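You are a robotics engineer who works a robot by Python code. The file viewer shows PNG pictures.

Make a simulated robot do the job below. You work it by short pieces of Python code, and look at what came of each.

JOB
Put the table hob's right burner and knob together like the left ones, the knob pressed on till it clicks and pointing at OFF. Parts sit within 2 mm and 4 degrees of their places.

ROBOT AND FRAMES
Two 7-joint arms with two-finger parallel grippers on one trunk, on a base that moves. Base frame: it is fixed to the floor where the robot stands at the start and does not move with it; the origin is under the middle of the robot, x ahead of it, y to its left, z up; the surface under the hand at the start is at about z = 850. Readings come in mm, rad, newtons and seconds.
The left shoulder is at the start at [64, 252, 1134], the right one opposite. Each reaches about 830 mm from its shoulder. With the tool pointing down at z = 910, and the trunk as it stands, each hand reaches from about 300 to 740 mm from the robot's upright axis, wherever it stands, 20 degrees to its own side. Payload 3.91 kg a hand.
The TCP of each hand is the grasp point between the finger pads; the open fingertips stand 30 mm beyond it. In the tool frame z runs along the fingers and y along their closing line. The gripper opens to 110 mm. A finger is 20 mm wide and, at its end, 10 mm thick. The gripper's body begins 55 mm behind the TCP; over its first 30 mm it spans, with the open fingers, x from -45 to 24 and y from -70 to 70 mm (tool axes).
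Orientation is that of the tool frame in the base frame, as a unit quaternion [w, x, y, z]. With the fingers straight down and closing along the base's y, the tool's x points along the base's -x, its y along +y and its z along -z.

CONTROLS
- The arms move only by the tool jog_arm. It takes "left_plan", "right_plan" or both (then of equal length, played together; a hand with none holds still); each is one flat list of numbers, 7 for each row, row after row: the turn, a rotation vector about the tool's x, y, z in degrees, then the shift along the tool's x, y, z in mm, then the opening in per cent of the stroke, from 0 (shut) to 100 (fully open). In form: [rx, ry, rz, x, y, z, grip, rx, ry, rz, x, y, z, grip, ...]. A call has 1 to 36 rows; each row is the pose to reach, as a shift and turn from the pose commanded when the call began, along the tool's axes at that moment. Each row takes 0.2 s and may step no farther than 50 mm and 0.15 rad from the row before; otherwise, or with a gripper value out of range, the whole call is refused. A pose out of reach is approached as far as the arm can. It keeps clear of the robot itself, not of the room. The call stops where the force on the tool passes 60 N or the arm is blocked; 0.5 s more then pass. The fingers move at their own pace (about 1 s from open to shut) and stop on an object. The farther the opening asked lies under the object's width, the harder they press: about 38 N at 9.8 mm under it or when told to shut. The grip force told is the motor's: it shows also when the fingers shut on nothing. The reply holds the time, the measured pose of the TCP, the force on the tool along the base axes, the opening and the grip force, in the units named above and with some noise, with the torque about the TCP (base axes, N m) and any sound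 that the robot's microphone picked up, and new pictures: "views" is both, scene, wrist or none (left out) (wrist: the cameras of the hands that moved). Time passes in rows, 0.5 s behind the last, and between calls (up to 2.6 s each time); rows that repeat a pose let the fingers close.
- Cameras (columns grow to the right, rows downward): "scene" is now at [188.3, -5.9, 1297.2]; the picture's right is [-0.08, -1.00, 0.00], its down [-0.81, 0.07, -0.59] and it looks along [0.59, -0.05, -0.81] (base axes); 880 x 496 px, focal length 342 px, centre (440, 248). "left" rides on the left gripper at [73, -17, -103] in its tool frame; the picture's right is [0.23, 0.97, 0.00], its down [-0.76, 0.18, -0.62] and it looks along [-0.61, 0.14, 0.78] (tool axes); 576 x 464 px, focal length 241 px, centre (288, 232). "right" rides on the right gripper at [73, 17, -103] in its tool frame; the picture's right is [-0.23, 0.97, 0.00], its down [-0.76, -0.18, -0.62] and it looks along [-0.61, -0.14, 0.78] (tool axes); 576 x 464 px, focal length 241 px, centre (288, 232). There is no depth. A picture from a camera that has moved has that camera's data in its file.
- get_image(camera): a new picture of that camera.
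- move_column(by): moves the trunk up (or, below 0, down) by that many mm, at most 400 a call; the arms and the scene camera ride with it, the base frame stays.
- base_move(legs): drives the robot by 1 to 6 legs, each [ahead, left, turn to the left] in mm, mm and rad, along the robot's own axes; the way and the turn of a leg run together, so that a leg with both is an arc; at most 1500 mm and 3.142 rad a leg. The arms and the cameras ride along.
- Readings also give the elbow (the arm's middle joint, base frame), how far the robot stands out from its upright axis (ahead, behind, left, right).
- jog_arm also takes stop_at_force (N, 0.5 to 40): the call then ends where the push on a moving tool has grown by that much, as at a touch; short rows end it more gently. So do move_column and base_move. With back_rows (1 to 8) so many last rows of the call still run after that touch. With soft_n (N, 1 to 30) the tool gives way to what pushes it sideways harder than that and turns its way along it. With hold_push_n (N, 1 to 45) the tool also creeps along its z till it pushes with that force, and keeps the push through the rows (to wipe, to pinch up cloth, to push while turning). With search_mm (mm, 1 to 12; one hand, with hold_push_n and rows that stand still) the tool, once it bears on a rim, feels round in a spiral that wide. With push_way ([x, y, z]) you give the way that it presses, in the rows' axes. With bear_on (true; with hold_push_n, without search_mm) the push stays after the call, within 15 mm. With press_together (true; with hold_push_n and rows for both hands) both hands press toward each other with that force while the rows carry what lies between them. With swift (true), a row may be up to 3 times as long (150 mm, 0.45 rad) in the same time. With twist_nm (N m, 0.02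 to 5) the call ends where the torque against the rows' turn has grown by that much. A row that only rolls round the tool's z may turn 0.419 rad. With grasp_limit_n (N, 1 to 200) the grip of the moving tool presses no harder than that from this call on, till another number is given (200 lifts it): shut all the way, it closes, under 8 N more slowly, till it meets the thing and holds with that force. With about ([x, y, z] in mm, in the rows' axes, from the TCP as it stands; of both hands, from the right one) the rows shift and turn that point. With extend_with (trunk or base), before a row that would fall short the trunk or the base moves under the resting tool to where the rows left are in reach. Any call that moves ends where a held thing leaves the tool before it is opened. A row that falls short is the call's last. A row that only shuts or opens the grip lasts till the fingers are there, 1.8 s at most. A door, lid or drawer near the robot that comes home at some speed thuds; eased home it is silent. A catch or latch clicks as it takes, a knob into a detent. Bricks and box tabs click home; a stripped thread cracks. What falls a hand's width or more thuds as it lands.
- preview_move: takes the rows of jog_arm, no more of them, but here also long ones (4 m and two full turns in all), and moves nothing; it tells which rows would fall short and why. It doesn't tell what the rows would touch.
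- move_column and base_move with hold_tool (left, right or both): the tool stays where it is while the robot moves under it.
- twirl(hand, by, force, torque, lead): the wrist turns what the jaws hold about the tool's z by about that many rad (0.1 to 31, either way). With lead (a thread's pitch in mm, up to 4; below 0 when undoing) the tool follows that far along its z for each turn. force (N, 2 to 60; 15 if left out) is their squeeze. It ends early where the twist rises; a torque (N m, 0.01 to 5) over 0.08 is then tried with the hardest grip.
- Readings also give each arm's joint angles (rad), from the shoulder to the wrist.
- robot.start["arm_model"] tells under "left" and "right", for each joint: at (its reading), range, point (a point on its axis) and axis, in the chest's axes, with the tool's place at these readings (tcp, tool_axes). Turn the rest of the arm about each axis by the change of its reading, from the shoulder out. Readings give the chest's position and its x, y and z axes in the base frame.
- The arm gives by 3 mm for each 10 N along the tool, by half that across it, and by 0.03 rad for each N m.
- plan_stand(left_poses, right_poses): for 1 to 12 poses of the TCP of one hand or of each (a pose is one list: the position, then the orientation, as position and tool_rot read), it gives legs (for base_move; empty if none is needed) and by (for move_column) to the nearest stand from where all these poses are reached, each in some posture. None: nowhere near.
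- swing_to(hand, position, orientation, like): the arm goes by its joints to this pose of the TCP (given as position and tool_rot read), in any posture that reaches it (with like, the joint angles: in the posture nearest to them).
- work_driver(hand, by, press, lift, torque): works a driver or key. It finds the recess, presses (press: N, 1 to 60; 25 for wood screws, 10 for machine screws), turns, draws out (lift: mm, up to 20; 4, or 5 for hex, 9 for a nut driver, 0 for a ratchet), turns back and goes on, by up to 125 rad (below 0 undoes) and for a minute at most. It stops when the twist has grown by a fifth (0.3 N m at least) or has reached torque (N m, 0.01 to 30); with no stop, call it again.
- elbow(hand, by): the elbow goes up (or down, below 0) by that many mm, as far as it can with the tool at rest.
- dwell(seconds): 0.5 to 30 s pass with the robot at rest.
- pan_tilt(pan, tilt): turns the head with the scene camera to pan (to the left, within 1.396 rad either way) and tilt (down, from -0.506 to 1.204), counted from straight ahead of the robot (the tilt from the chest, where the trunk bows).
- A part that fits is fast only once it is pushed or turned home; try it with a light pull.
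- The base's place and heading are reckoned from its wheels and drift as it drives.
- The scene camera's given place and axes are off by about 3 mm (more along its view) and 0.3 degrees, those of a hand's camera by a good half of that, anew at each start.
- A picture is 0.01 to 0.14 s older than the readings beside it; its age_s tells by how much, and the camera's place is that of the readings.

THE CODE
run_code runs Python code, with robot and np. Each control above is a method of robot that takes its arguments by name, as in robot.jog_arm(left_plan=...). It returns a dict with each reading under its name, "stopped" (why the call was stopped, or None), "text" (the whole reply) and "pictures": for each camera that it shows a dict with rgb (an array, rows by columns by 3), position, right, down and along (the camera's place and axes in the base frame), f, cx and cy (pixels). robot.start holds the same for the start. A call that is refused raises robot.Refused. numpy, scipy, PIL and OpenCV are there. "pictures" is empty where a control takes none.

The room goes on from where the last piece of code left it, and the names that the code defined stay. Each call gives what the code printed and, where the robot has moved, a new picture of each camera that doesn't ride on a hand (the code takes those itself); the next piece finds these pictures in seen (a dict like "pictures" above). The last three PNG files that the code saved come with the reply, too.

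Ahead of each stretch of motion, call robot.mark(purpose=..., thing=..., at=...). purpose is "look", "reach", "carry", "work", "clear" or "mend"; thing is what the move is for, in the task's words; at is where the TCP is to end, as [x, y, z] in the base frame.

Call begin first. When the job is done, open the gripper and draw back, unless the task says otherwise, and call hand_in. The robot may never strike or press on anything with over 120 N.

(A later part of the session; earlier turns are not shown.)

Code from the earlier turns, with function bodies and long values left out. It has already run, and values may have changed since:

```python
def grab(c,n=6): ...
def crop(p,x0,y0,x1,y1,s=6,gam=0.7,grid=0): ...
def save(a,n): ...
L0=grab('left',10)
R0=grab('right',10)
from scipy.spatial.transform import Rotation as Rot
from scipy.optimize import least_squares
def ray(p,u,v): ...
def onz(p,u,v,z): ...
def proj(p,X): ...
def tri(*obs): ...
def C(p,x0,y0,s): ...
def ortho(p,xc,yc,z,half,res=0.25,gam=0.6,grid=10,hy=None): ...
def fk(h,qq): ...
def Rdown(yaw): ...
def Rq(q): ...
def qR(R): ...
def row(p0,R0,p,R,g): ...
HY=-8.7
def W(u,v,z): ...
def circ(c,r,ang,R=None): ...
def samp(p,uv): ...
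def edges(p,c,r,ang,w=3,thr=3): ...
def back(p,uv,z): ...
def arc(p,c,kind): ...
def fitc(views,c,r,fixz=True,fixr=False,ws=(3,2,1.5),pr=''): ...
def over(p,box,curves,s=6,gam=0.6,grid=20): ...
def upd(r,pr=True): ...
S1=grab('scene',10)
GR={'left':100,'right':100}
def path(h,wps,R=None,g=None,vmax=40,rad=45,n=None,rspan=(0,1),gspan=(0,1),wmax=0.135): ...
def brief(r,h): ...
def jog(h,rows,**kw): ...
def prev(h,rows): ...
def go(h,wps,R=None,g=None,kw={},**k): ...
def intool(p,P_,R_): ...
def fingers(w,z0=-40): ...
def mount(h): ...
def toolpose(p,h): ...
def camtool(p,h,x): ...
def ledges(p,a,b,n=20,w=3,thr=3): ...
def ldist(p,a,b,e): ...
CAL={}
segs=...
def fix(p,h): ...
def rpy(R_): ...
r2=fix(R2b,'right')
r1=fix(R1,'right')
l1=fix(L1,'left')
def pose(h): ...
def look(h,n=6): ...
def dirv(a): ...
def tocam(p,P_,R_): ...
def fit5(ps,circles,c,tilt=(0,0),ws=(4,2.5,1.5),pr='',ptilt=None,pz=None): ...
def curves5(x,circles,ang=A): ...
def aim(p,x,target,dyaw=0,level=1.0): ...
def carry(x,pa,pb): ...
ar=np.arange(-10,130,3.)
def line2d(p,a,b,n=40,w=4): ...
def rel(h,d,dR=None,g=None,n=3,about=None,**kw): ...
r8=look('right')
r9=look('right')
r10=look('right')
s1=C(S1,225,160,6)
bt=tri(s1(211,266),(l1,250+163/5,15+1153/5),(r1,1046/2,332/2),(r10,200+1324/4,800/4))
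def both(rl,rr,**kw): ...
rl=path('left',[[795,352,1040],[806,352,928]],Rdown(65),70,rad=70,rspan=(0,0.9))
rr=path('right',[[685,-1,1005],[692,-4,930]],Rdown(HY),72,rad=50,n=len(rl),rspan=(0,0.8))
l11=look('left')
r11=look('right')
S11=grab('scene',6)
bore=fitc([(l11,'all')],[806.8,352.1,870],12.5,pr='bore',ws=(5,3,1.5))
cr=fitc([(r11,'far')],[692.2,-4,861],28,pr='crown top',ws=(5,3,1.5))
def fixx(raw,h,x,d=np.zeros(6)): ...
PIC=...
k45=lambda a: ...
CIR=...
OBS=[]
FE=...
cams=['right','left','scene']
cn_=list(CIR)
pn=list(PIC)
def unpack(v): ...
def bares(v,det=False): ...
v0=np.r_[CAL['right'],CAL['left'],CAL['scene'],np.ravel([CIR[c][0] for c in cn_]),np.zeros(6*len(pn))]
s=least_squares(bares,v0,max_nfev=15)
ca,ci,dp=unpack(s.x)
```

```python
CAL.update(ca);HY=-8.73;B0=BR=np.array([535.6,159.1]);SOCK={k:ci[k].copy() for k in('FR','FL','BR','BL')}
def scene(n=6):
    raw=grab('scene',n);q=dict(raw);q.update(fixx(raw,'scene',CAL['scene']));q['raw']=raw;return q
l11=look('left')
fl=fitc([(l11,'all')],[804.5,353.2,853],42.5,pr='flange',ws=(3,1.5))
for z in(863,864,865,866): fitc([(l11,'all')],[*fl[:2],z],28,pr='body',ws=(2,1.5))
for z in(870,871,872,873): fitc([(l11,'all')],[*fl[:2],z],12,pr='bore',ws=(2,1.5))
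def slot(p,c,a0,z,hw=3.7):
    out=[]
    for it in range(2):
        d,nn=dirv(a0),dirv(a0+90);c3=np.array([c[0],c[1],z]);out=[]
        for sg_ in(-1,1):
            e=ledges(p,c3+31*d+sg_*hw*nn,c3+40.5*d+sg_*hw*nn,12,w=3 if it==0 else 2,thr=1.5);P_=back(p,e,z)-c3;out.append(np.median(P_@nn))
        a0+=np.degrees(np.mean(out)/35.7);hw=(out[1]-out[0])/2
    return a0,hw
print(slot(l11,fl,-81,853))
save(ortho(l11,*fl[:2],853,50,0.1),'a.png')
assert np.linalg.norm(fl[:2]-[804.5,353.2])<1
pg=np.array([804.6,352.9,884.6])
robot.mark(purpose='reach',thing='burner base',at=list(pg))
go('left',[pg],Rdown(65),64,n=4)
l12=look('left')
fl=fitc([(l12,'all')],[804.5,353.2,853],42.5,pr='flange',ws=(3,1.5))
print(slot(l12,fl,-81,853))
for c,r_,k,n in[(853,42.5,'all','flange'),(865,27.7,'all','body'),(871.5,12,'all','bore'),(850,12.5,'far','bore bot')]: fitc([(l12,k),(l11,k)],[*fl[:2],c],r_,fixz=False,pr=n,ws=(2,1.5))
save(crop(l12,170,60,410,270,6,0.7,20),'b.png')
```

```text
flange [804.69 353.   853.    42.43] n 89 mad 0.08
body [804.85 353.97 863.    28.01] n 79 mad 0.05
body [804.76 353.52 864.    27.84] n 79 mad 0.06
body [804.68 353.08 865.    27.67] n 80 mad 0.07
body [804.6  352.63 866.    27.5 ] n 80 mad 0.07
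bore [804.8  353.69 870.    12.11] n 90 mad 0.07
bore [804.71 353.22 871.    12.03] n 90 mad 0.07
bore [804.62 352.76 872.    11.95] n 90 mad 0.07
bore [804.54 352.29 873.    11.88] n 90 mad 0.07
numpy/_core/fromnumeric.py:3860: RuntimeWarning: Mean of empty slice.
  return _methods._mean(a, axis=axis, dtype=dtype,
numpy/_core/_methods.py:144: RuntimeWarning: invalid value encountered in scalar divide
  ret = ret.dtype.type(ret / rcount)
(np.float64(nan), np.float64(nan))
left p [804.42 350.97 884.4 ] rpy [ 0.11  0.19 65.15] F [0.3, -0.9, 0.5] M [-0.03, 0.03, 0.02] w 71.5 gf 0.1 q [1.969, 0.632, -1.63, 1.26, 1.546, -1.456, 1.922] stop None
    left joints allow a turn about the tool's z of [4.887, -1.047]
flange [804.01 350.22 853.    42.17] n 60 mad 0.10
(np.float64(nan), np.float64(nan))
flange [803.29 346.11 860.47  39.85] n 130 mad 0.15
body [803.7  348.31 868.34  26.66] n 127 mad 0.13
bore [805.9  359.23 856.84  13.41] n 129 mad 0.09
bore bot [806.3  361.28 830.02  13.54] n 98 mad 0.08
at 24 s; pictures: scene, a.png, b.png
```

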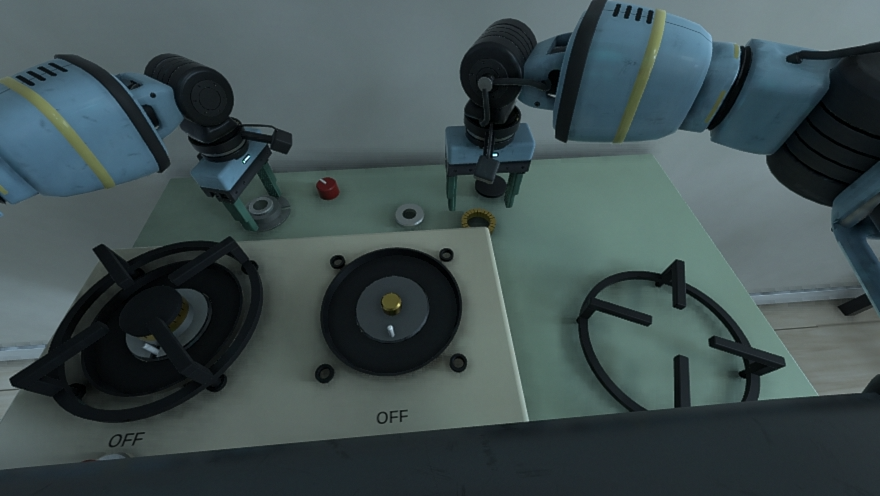

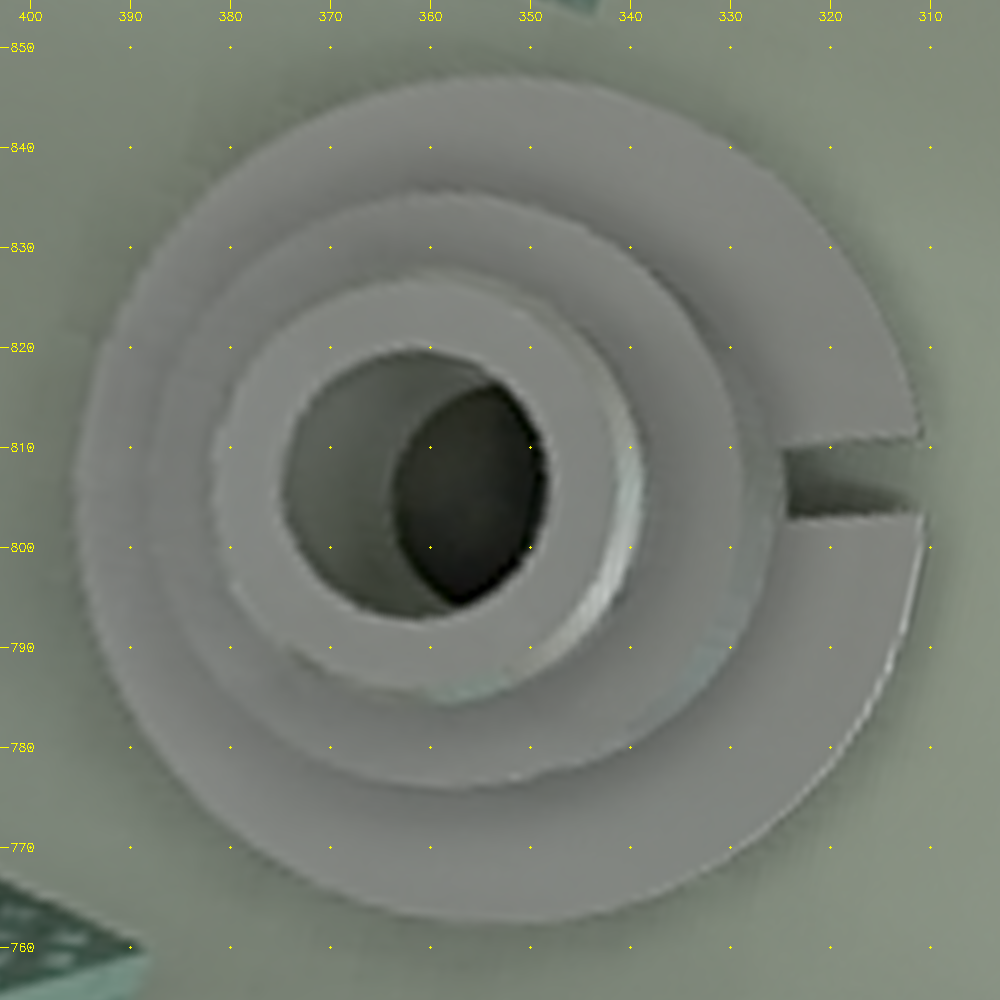

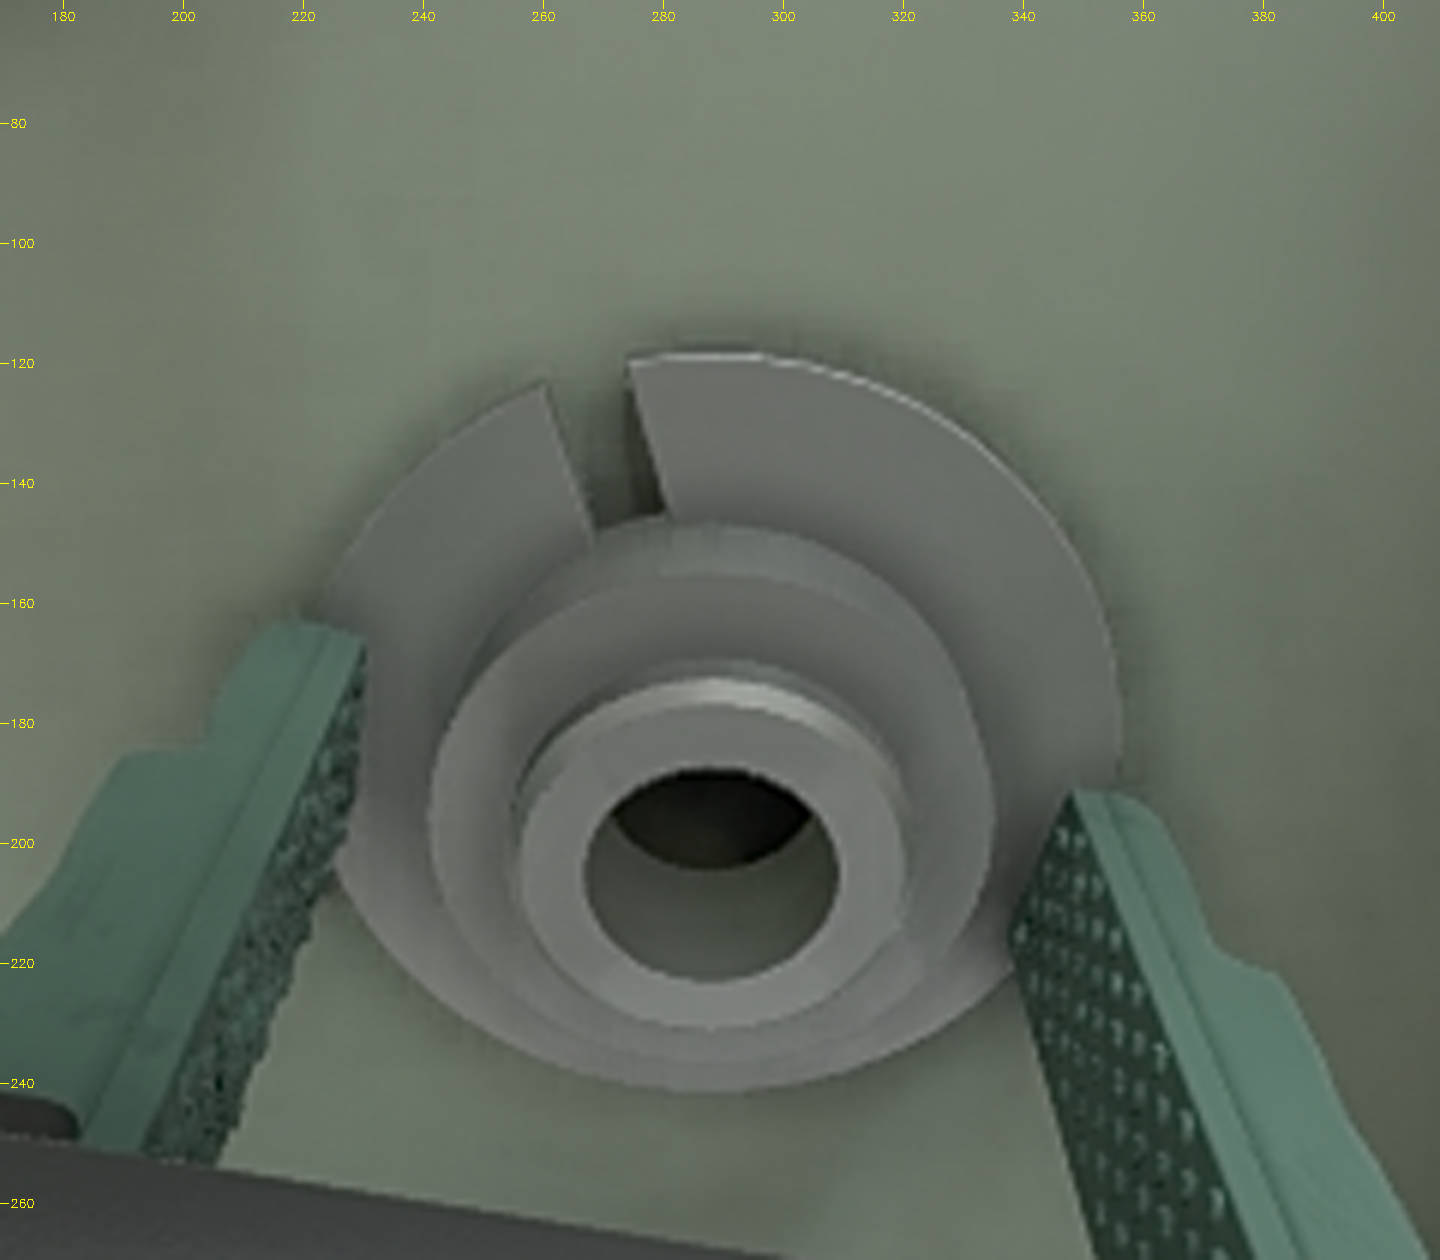

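```python
BASE=[(42.45,3,'all'),(27.7,15,'all'),(12.0,21.4,'all'),(12.5,0,'far')]
fit5([l11],BASE,[804.7,353,850],ws=(2,1.5),pr='l11',ptilt=0.3,pz=0.3)
fitc([(l12,'all')],[804.5,353.2,871.4],12,pr='bore',ws=(5,3,1.5))
x=fit5([l12],BASE,[804.2,351.2,850],ws=(3,2,1.5),pr='l12',ptilt=0.3,pz=0.3)
print(slot(l11,[804.69,353.0],-86.6,853),slot(l12,x,-86.6,853))
jog('left',[[0,0,0,0,0,0,40]]*2)
l13=look('left')
x=fit5([l13],BASE,x[:3],ws=(3,2,1.5),pr='l13',ptilt=0.3,pz=0.3);print(slot(l13,x,-86.6,853))
save(over(l13,(170,60,410,270),curves5(x,BASE),6,0.7),'a.png')
```

```text
l11 [804.68 353.   849.97  -0.07  -0.03] n 311 mad 0.08 [-0.01, -0.01, -0.0, -0.25]
bore [804.07 350.09 871.4   11.94] n 90 mad 0.06
l12 [804.09 350.26 849.7   -0.18   0.02] n 288 mad 0.13 [-0.11, -0.18, -0.0, -0.16]
(np.float64(-86.38067215938644), np.float64(3.7697346096053375)) (np.float64(-86.38200856910422), np.float64(3.7285442856140456))
left p [804.12 351.88 884.49] rpy [-0.38  0.   65.12] F [-0.5, -0.2, -0.1] M [0.04, 0.02, 0.02] w 55.1 gf 38.0 q [1.969, 0.637, -1.63, 1.272, 1.541, -1.45, 1.927] stop None
    left_mean force [0.2, 0.17, 0.07]
    right_mean force [0.03, 0.17, -0.15]
    left joints allow a turn about the tool's z of [4.887, -1.047]
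l13 [804.21 351.29 849.55  -0.07   0.02] n 293 mad 0.10 [-0.05, -0.06, 0.0, -0.21]
(np.float64(-86.51185125045846), np.float64(3.6999515858135683))
at 25 s; pictures: scene, a.png
```

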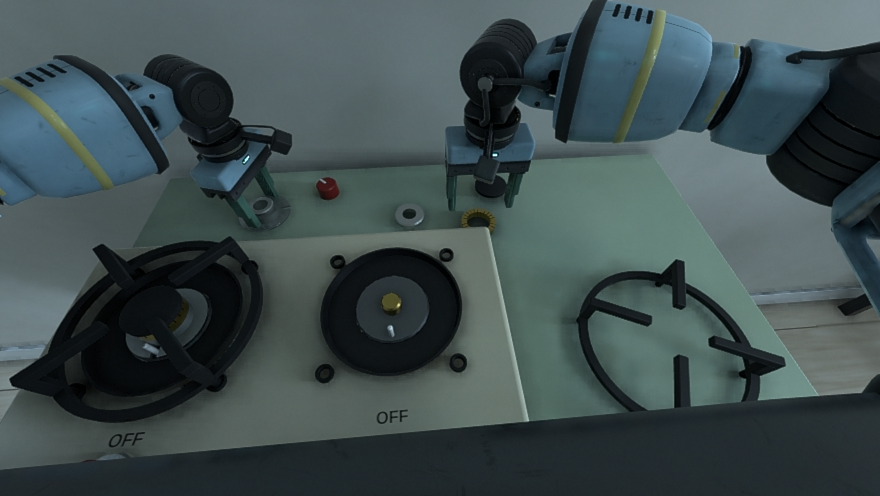

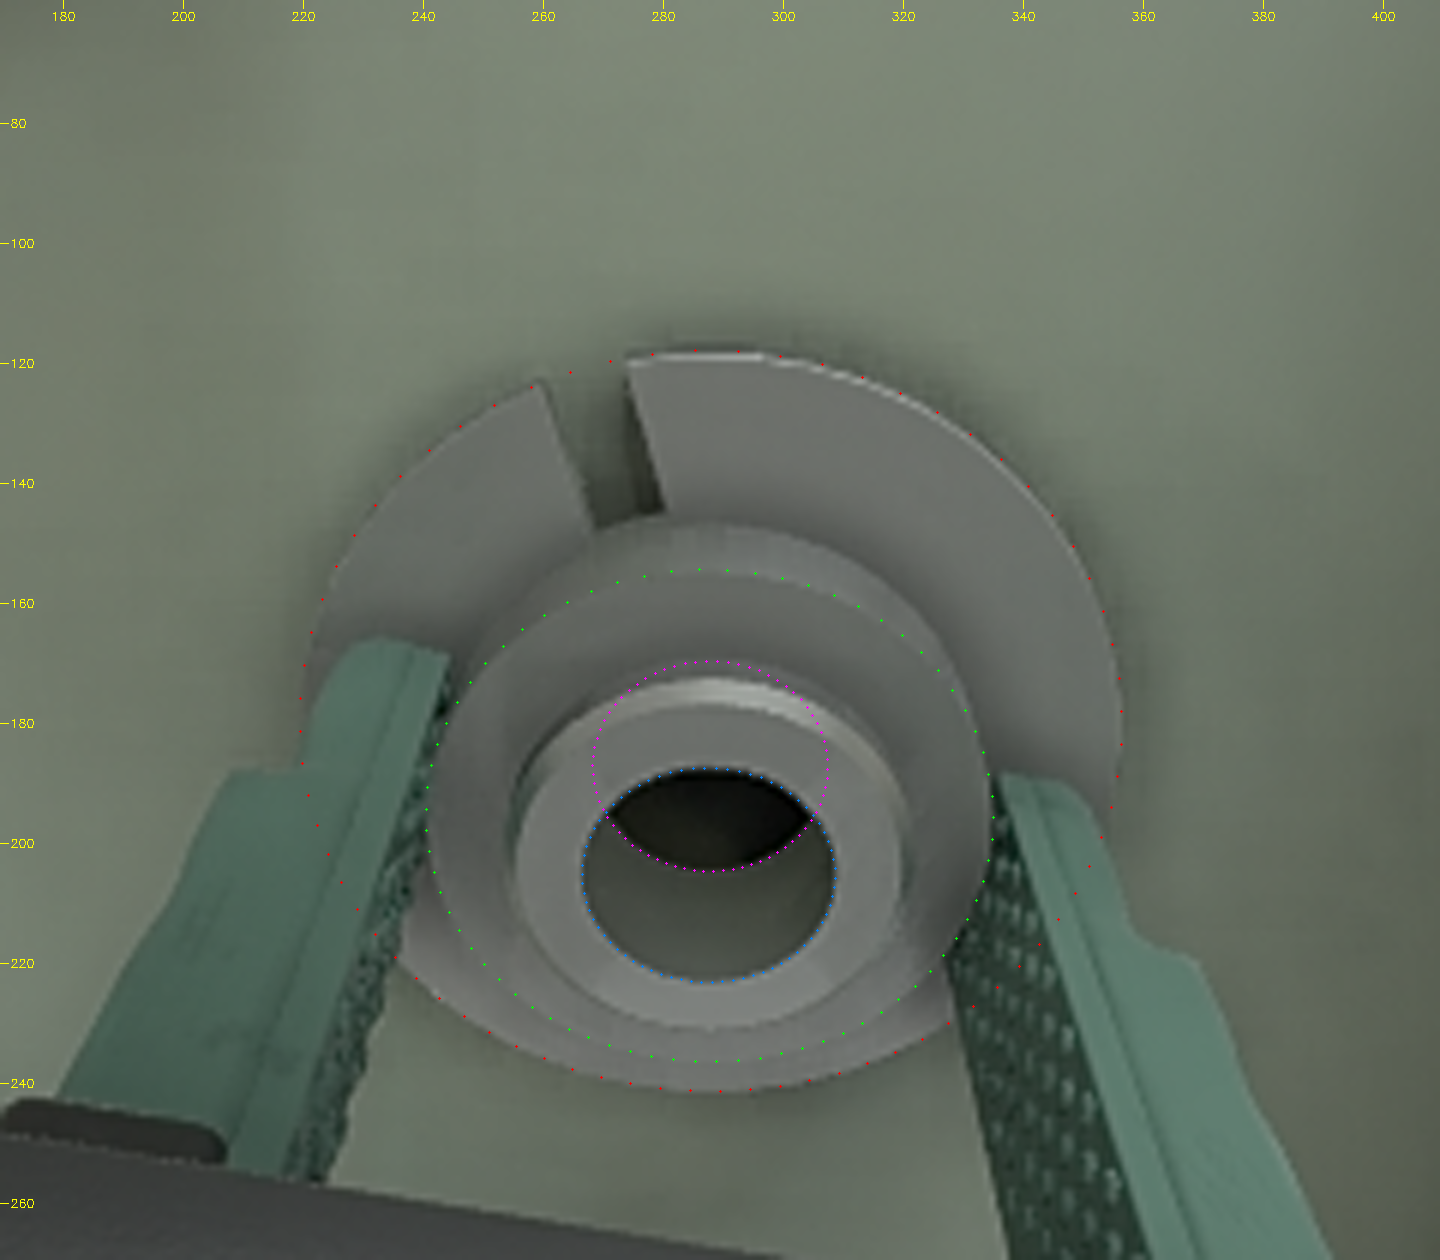

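```python
xb=x.copy()
for n,p in(('r9',r9),('r10',r10),('r8',r8)):
    p=fix(p,'right');j=fitc([(p,'near')],[*BR,923],11.8,fixr=True,ws=(3,1.5));pn_=fitc([(p,'near')],np.r_[j[:2],923]+36*dirv(171.3),2.8,fixr=True,ws=(3,1.5));d=pn_[:2]-j[:2]
    print(n,j,np.linalg.norm(d),np.degrees(np.arctan2(d[1],d[0])))
tp,Rn=aim(l13,xb,[*BR,950],dyaw=-102.2)
robot.mark(purpose='carry',thing='burner base',at=list(tp-[0,0,27]))
go('left',[l13['P']+[-8,-8,125],tp+[6,6,22],tp],Rn,40,rad=60,vmax=38,rspan=(0.08,0.95))
l14=look('left');S14=scene()
x=fit5([l14],BASE,carry(xb,l13,l14)[:3],carry(xb,l13,l14)[3:],ws=(2,1.5),pr='base',ptilt=0.3,pz=0.3);print(carry(xb,l13,l14),slot(l14,x,171.3,x[2]+3))
TRAY=[(84,10.5,'all'),(81,10.5,'all')]
t=fit5([l14],TRAY,[535.07,158.6,920],ws=(4,2,1.5),pr='tray')
save(over(l14,(150,0,430,270),curves5(x,BASE[:1])+curves5(t,TRAY[:1]),5,0.6),'a.png')
save(crop(S14,310,235,480,385,7,0.5),'b.png')
```

```text
r9 [536.28 158.51 923.    11.8 ] 36.07284499237141 171.49584101297273
r10 [535.48 159.18 923.    11.8 ] 36.14548576691209 171.40237802511083
r8 [535.6  158.99 923.    11.8 ] 36.20277799141899 171.35220853690387
left p [536.72 156.92 987.31] rpy [ -0.63   0.01 -36.85] F [-0.5, -0.9, -0.5] M [0.01, -0.01, 0.0] w 55.1 gf 38.0 q [2.11, 0.374, -1.51, 2.054, 1.672, -1.607, 1.196] stop None
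    left joints allow a turn about the tool's z of [4.189, -1.745]
base [536.06 156.78 952.36  -0.24   0.14] n 283 mad 0.11 [0.07, -0.07, 0.0, -0.07]
[536.02 156.84 952.38  -0.16   0.22] (np.float64(171.8072010712202), np.float64(3.720742775338908))
tray [534.57 157.71 920.24  -0.2    0.35] n 145 mad 0.08 [0.01, 0.0]
at 29 s; pictures: scene, a.png, b.png
```

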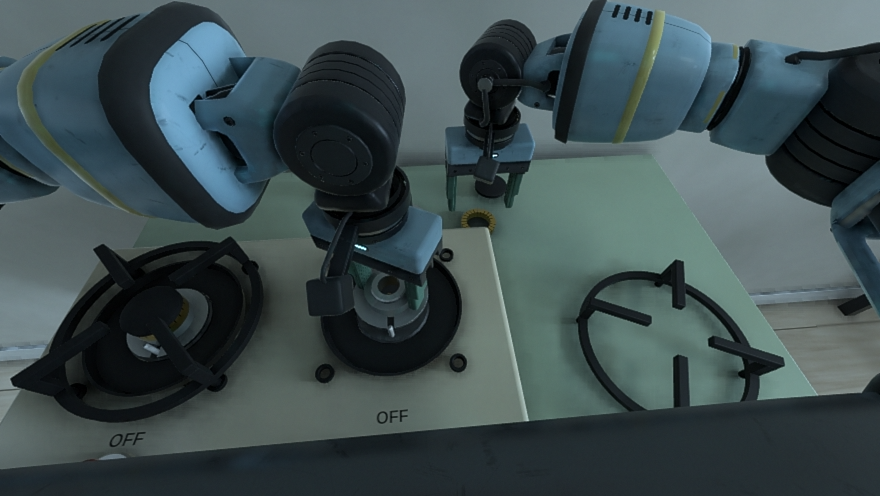

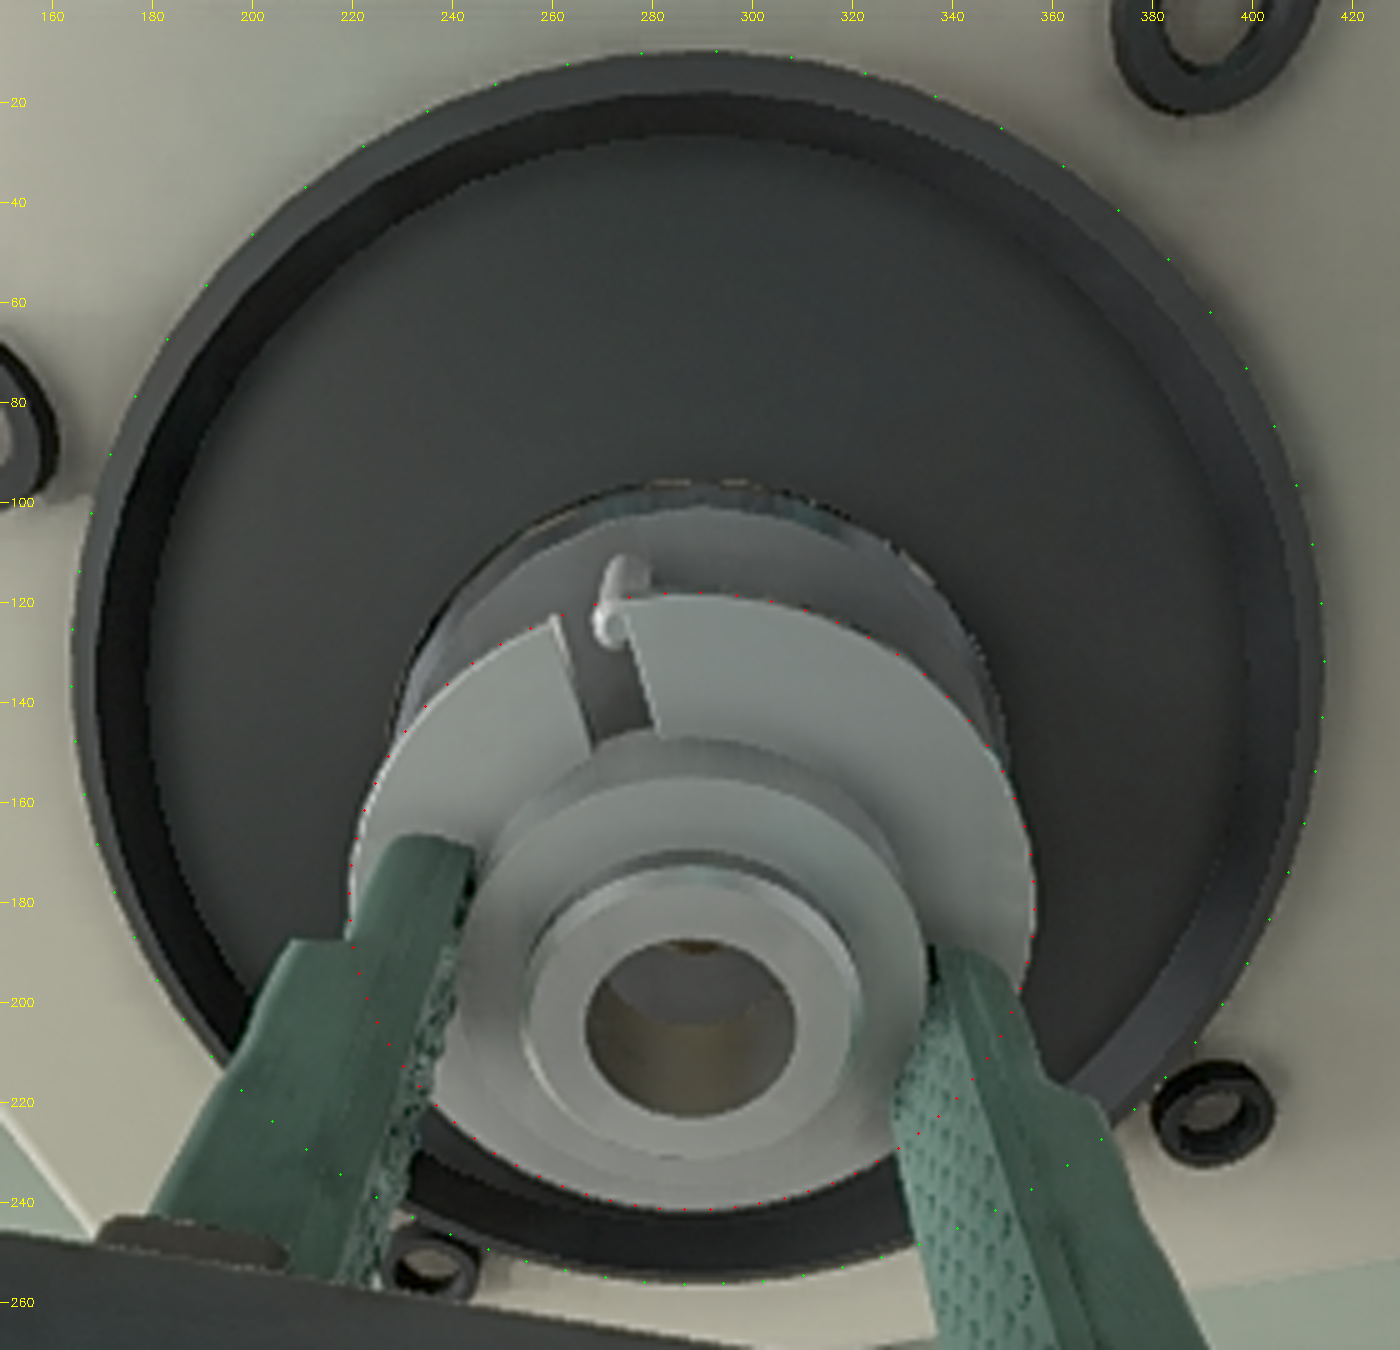

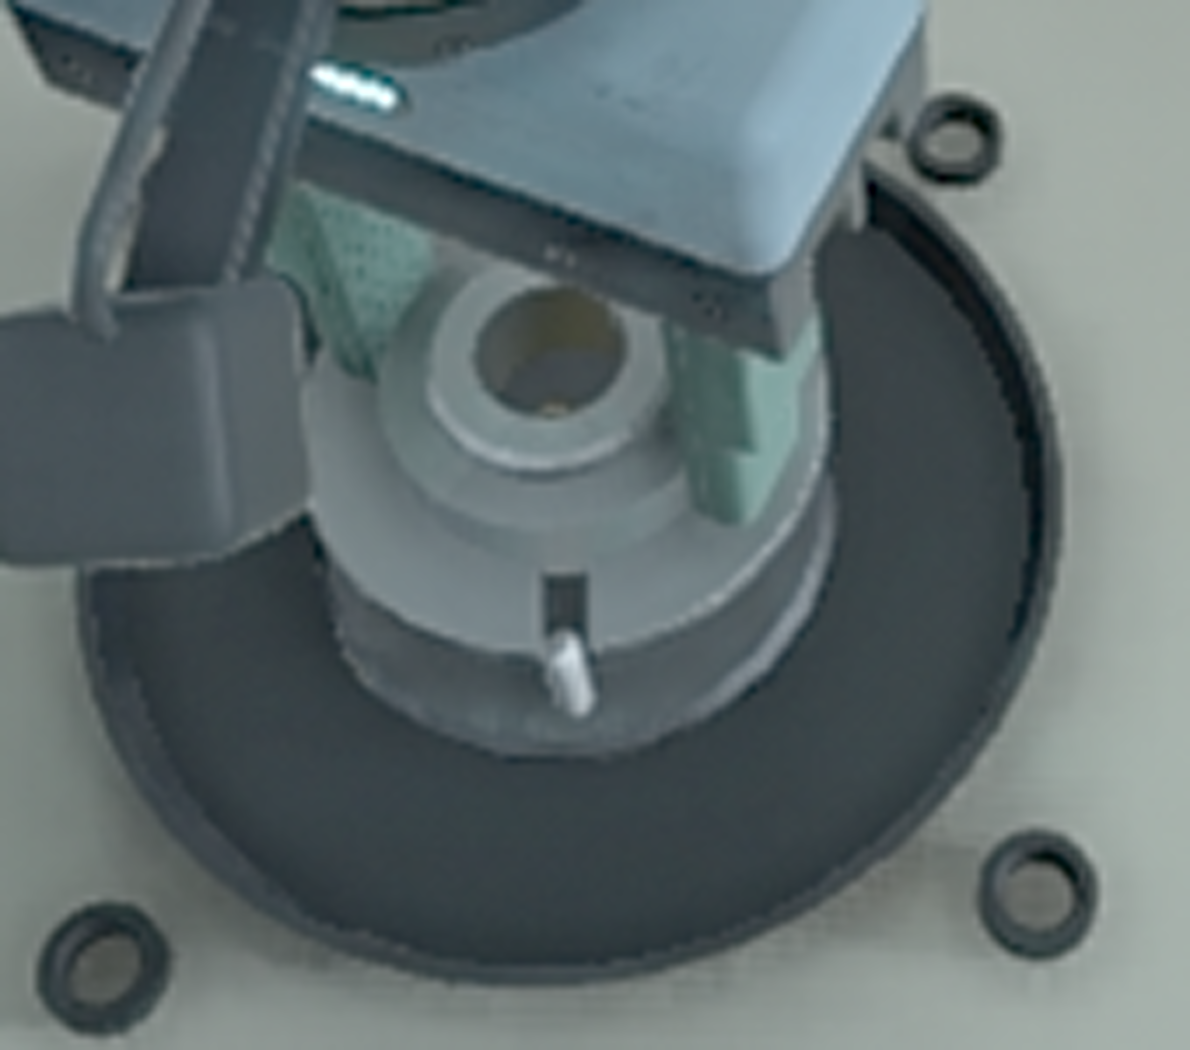

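```python
DT=np.array([0.72,0.55])
tp,Rn=aim(l14,x,[*(t[:2]+DT),938.5],dyaw=-0.4,level=0)
go('left',[tp+[0,0,9],tp],Rn,40,n=4,rad=2,kw=dict(stop_at_force=4))
l15=look('left')
x=fit5([l15],BASE,carry(xb,l13,l15)[:3],carry(xb,l13,l15)[3:],ws=(2,1.5),pr='base',ptilt=0.3,pz=0.3);print(slot(l15,x,171.3,x[2]+3))
t=fit5([l15],TRAY,t[:3],ws=(4,2,1.5),pr='tray');print('off',x[:2]-t[:2]-DT)
save(over(l15,(190,70,390,260),curves5(x,BASE[:1]),7,0.6),'a.png')
```

```text
left p [535.42 159.   973.84] rpy [ -0.66   0.13 -37.38] F [-1.9, -0.9, 2.1] M [0.03, 0.08, 0.0] w 55.1 gf 37.8 q [2.086, 0.379, -1.529, 2.065, 1.642, -1.593, 1.19] stop None
    left joints allow a turn about the tool's z of [4.189, -1.745]
base [534.7  158.89 938.78  -0.04   0.52] n 249 mad 0.10 [-0.02, -0.1, -0.01, -0.84]
(np.float64(170.92216954955407), np.float64(3.574014139107102))
tray [534.73 158.2  920.45   0.1    0.26] n 138 mad 0.07 [0.0, 0.0]
off [-0.76  0.14]
at 30 s; pictures: scene, a.png
```

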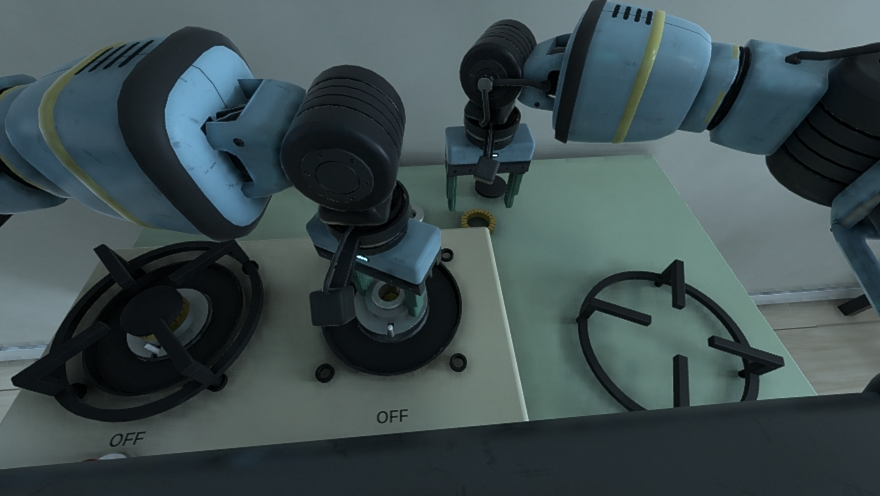

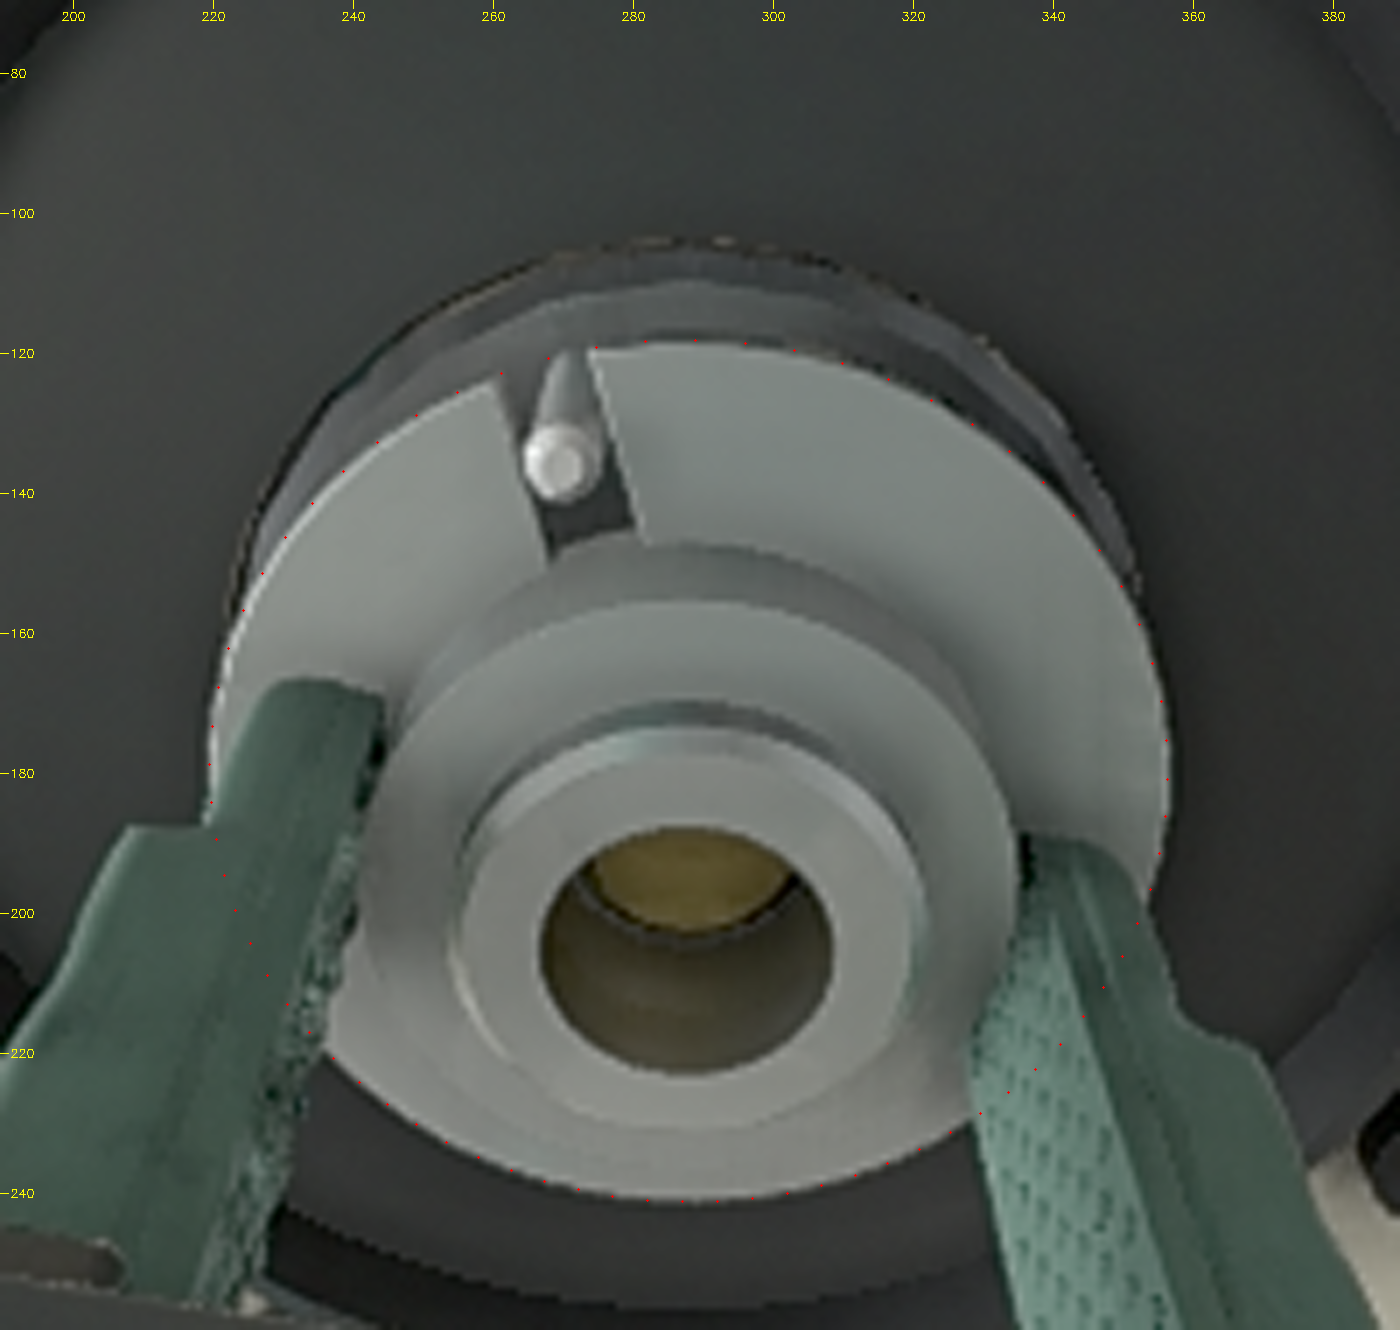

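```python
p,R_=pose('left')
go('left',[p+[-0.5,-0.1,-1.5],p+[-0.5,-0.1,-18]],R_,40,n=7,rad=1,kw=dict(stop_at_force=9))
l16=look('left')
x=fit5([l16],BASE[:3],carry(xb,l13,l16)[:3],carry(xb,l13,l16)[3:],ws=(2,1.5),pr='base',ptilt=1,pz=1);print(slot(l16,x,171.3,x[2]+3))
t=fit5([l16],TRAY,t[:3],ws=(4,2,1.5),pr='tray');print('off',x[:3]-t[:3]-[*DT,3])
save(over(l16,(190,70,390,260),curves5(x,BASE[:1]),7,0.6),'a.png')
```

```text
left p [534.63 158.88 960.73] rpy [ -0.61   0.16 -37.22] F [-2.4, 1.2, 1.1] M [0.04, 0.01, 0.04] w 55.1 gf 37.4 q [2.065, 0.377, -1.545, 2.068, 1.613, -1.583, 1.194] stop stopped in row 6 (left hand): the force on the tool changed by as much as was asked; the commanded pose now lies on the row's line, as far along as the tool got
    left joints allow a turn about the tool's z of [4.189, -1.745]
    stopped in row 6 (left hand) the force on the tool changed by as much as was asked; the commanded pose now lies on the row's line, as far along as the tool got
base [534.   158.81 925.62  -0.22  -0.03] n 250 mad 0.11 [0.01, -0.05, 0.0]
(np.float64(171.21435375174863), np.float64(3.69986693676986))
tray [534.32 158.19 919.42   0.02   0.29] n 129 mad 0.06 [0.02, -0.02]
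off [-1.04  0.07  3.2 ]
at 32 s; pictures: scene, a.png
```

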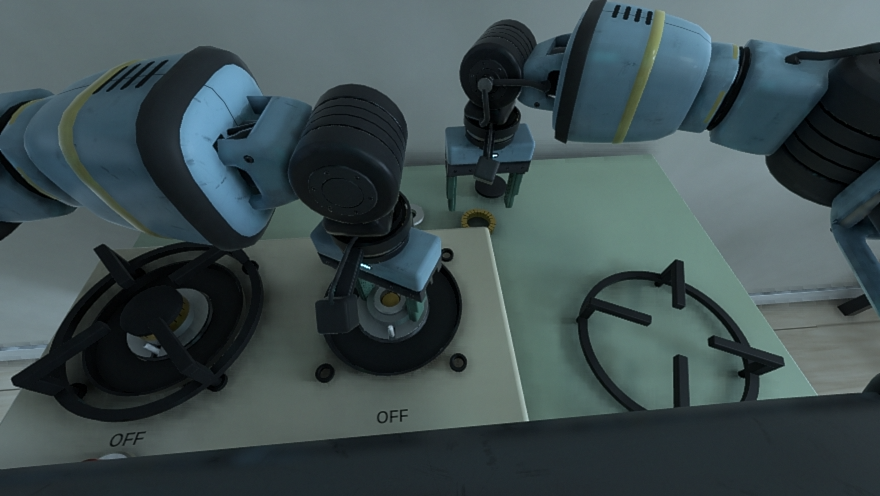

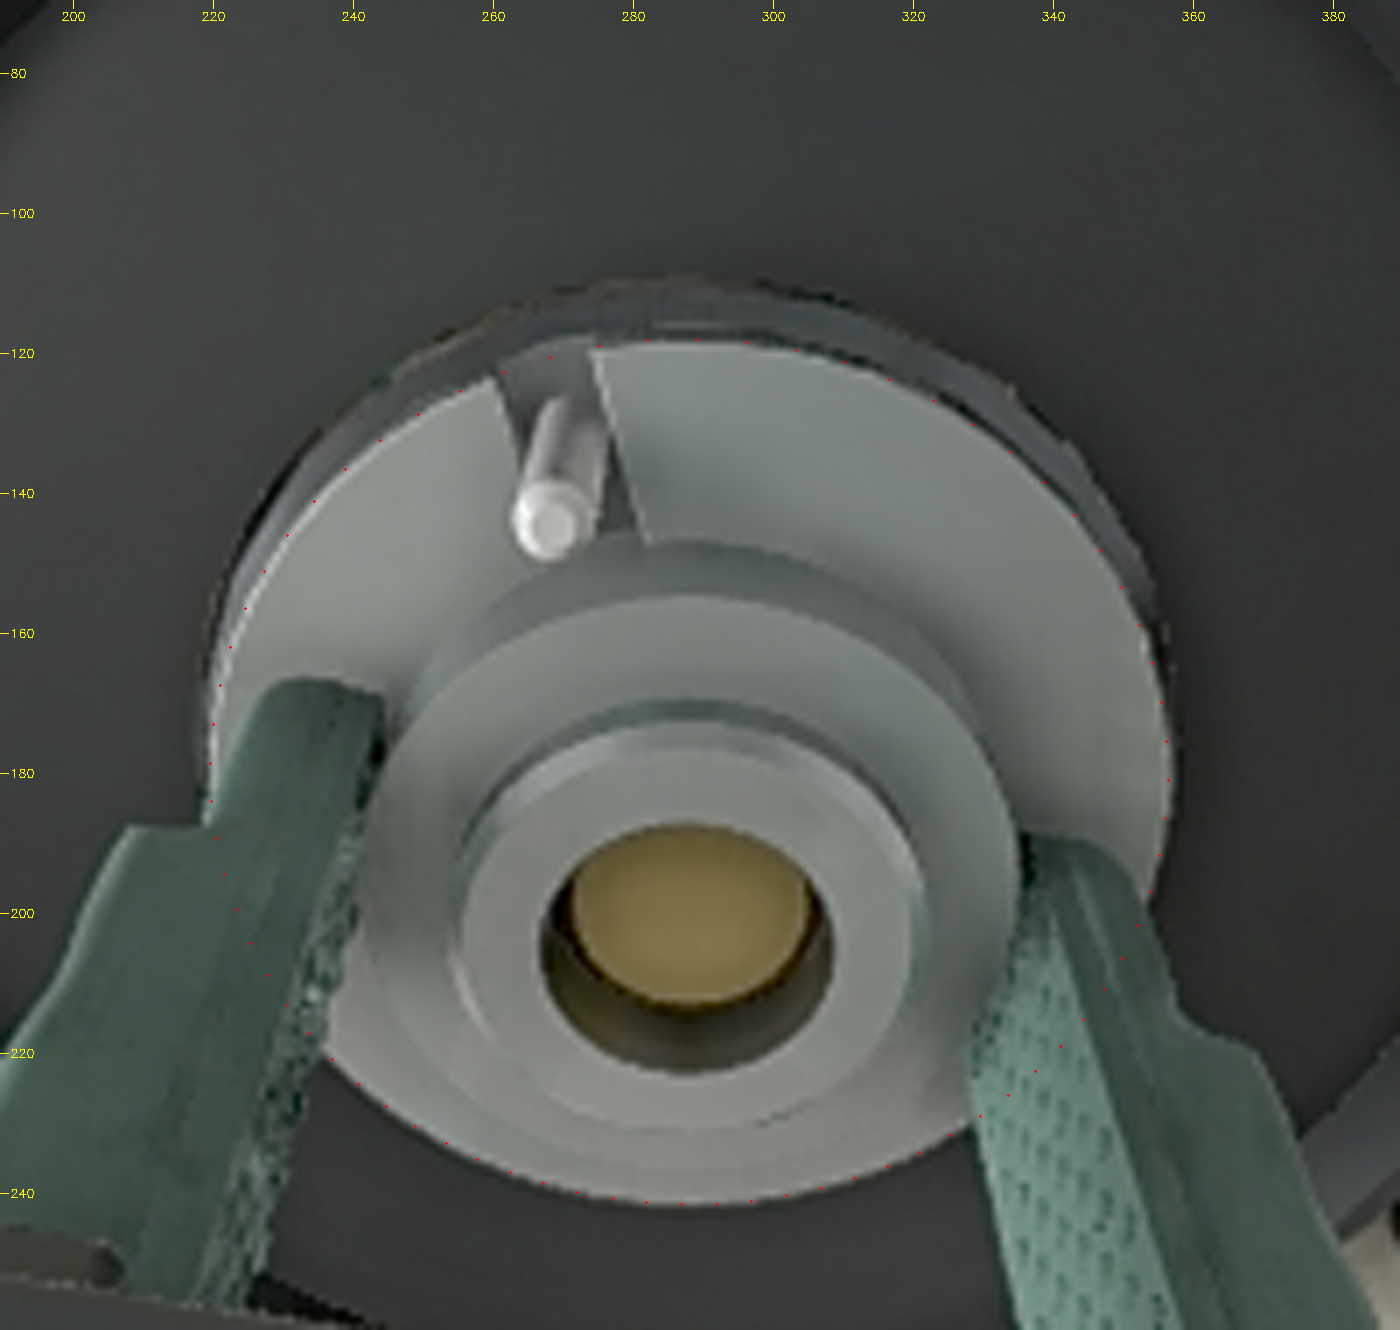

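```python
p,R_=pose('left')
robot.mark(purpose='clear',thing='burner base',at=list(p+[0,0,50]))
jog('left',[[0,0,0,0,0,0,62],[0,0,0,0,0,-8,62],[0,0,0,0,0,-30,62],[0,0,0,0,0,-50,60]])
l17=look('left');S17=scene()
k=1.017;BASE=[(r*k,z*k,kk) for r,z,kk in BASE];TRAY=[(84,13.5,'all'),(81,13.5,'all')]
x=fit5([l17],BASE[:3],[*BR,923],ws=(3,2,1.5),pr='base');print(slot(l17,x,171.3,x[2]+3))
t=fit5([l17],TRAY,[535,158.6,917],ws=(4,2,1.5),pr='tray');print('off',x[:3]-t[:3])
l1=fix(l1,'left');tl=fit5([l1],TRAY,[575.2,417.1,917],ws=(3,2,1.5),pr='left tray')
fit5([l1],[(43.17,3.05,np.arange(100,340,3.))],[575.2,417.1,923],ws=(2,1.5),pr='left base',ptilt=.3)
for n,h,pts in[('r2','right',[(20,190),(130,160)]),('r1','right',[(20,199),(110,186)]),('l1','left',[(440,192),(560,221)])]:
    pass
save(np.vstack([crop(r2,0,140,150,210,8,grid=20),crop(l1,420,170,570,235,8,grid=20)]),'a.png')
save(ortho(S17,831,241,870,30,0.08),'b.png')
save(crop(S11,90,0,310,230,5,grid=20),'c.png')
```

```text
left p [ 535.7   158.8  1013.16] rpy [ -0.44   0.01 -37.26] F [0.4, 0.7, -0.1] M [-0.02, -0.01, 0.0] w 65.1 gf 0.0 q [2.14, 0.372, -1.457, 2.049, 1.726, -1.653, 1.192] stop None
    left joints allow a turn about the tool's z of [4.189, -2.269]
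base [536.27 158.19 923.96  -0.26  -0.3 ] n 265 mad 0.09 [0.08, -0.09, 0.0]
(np.float64(171.10244462288358), np.float64(3.6796597540158933))
tray [535.61 158.1  917.1    0.01   0.17] n 147 mad 0.09 [0.0, -0.02]
off [0.66 0.09 6.86]
left tray [575.52 417.16 917.24   0.01   0.25] n 125 mad 0.15 [0.02, -0.06]
left base [575.25 416.85 925.62  -0.01   0.  ] n 72 mad 0.11 [0.01]
at 34 s; pictures: scene, a.png, b.png, c.png
```

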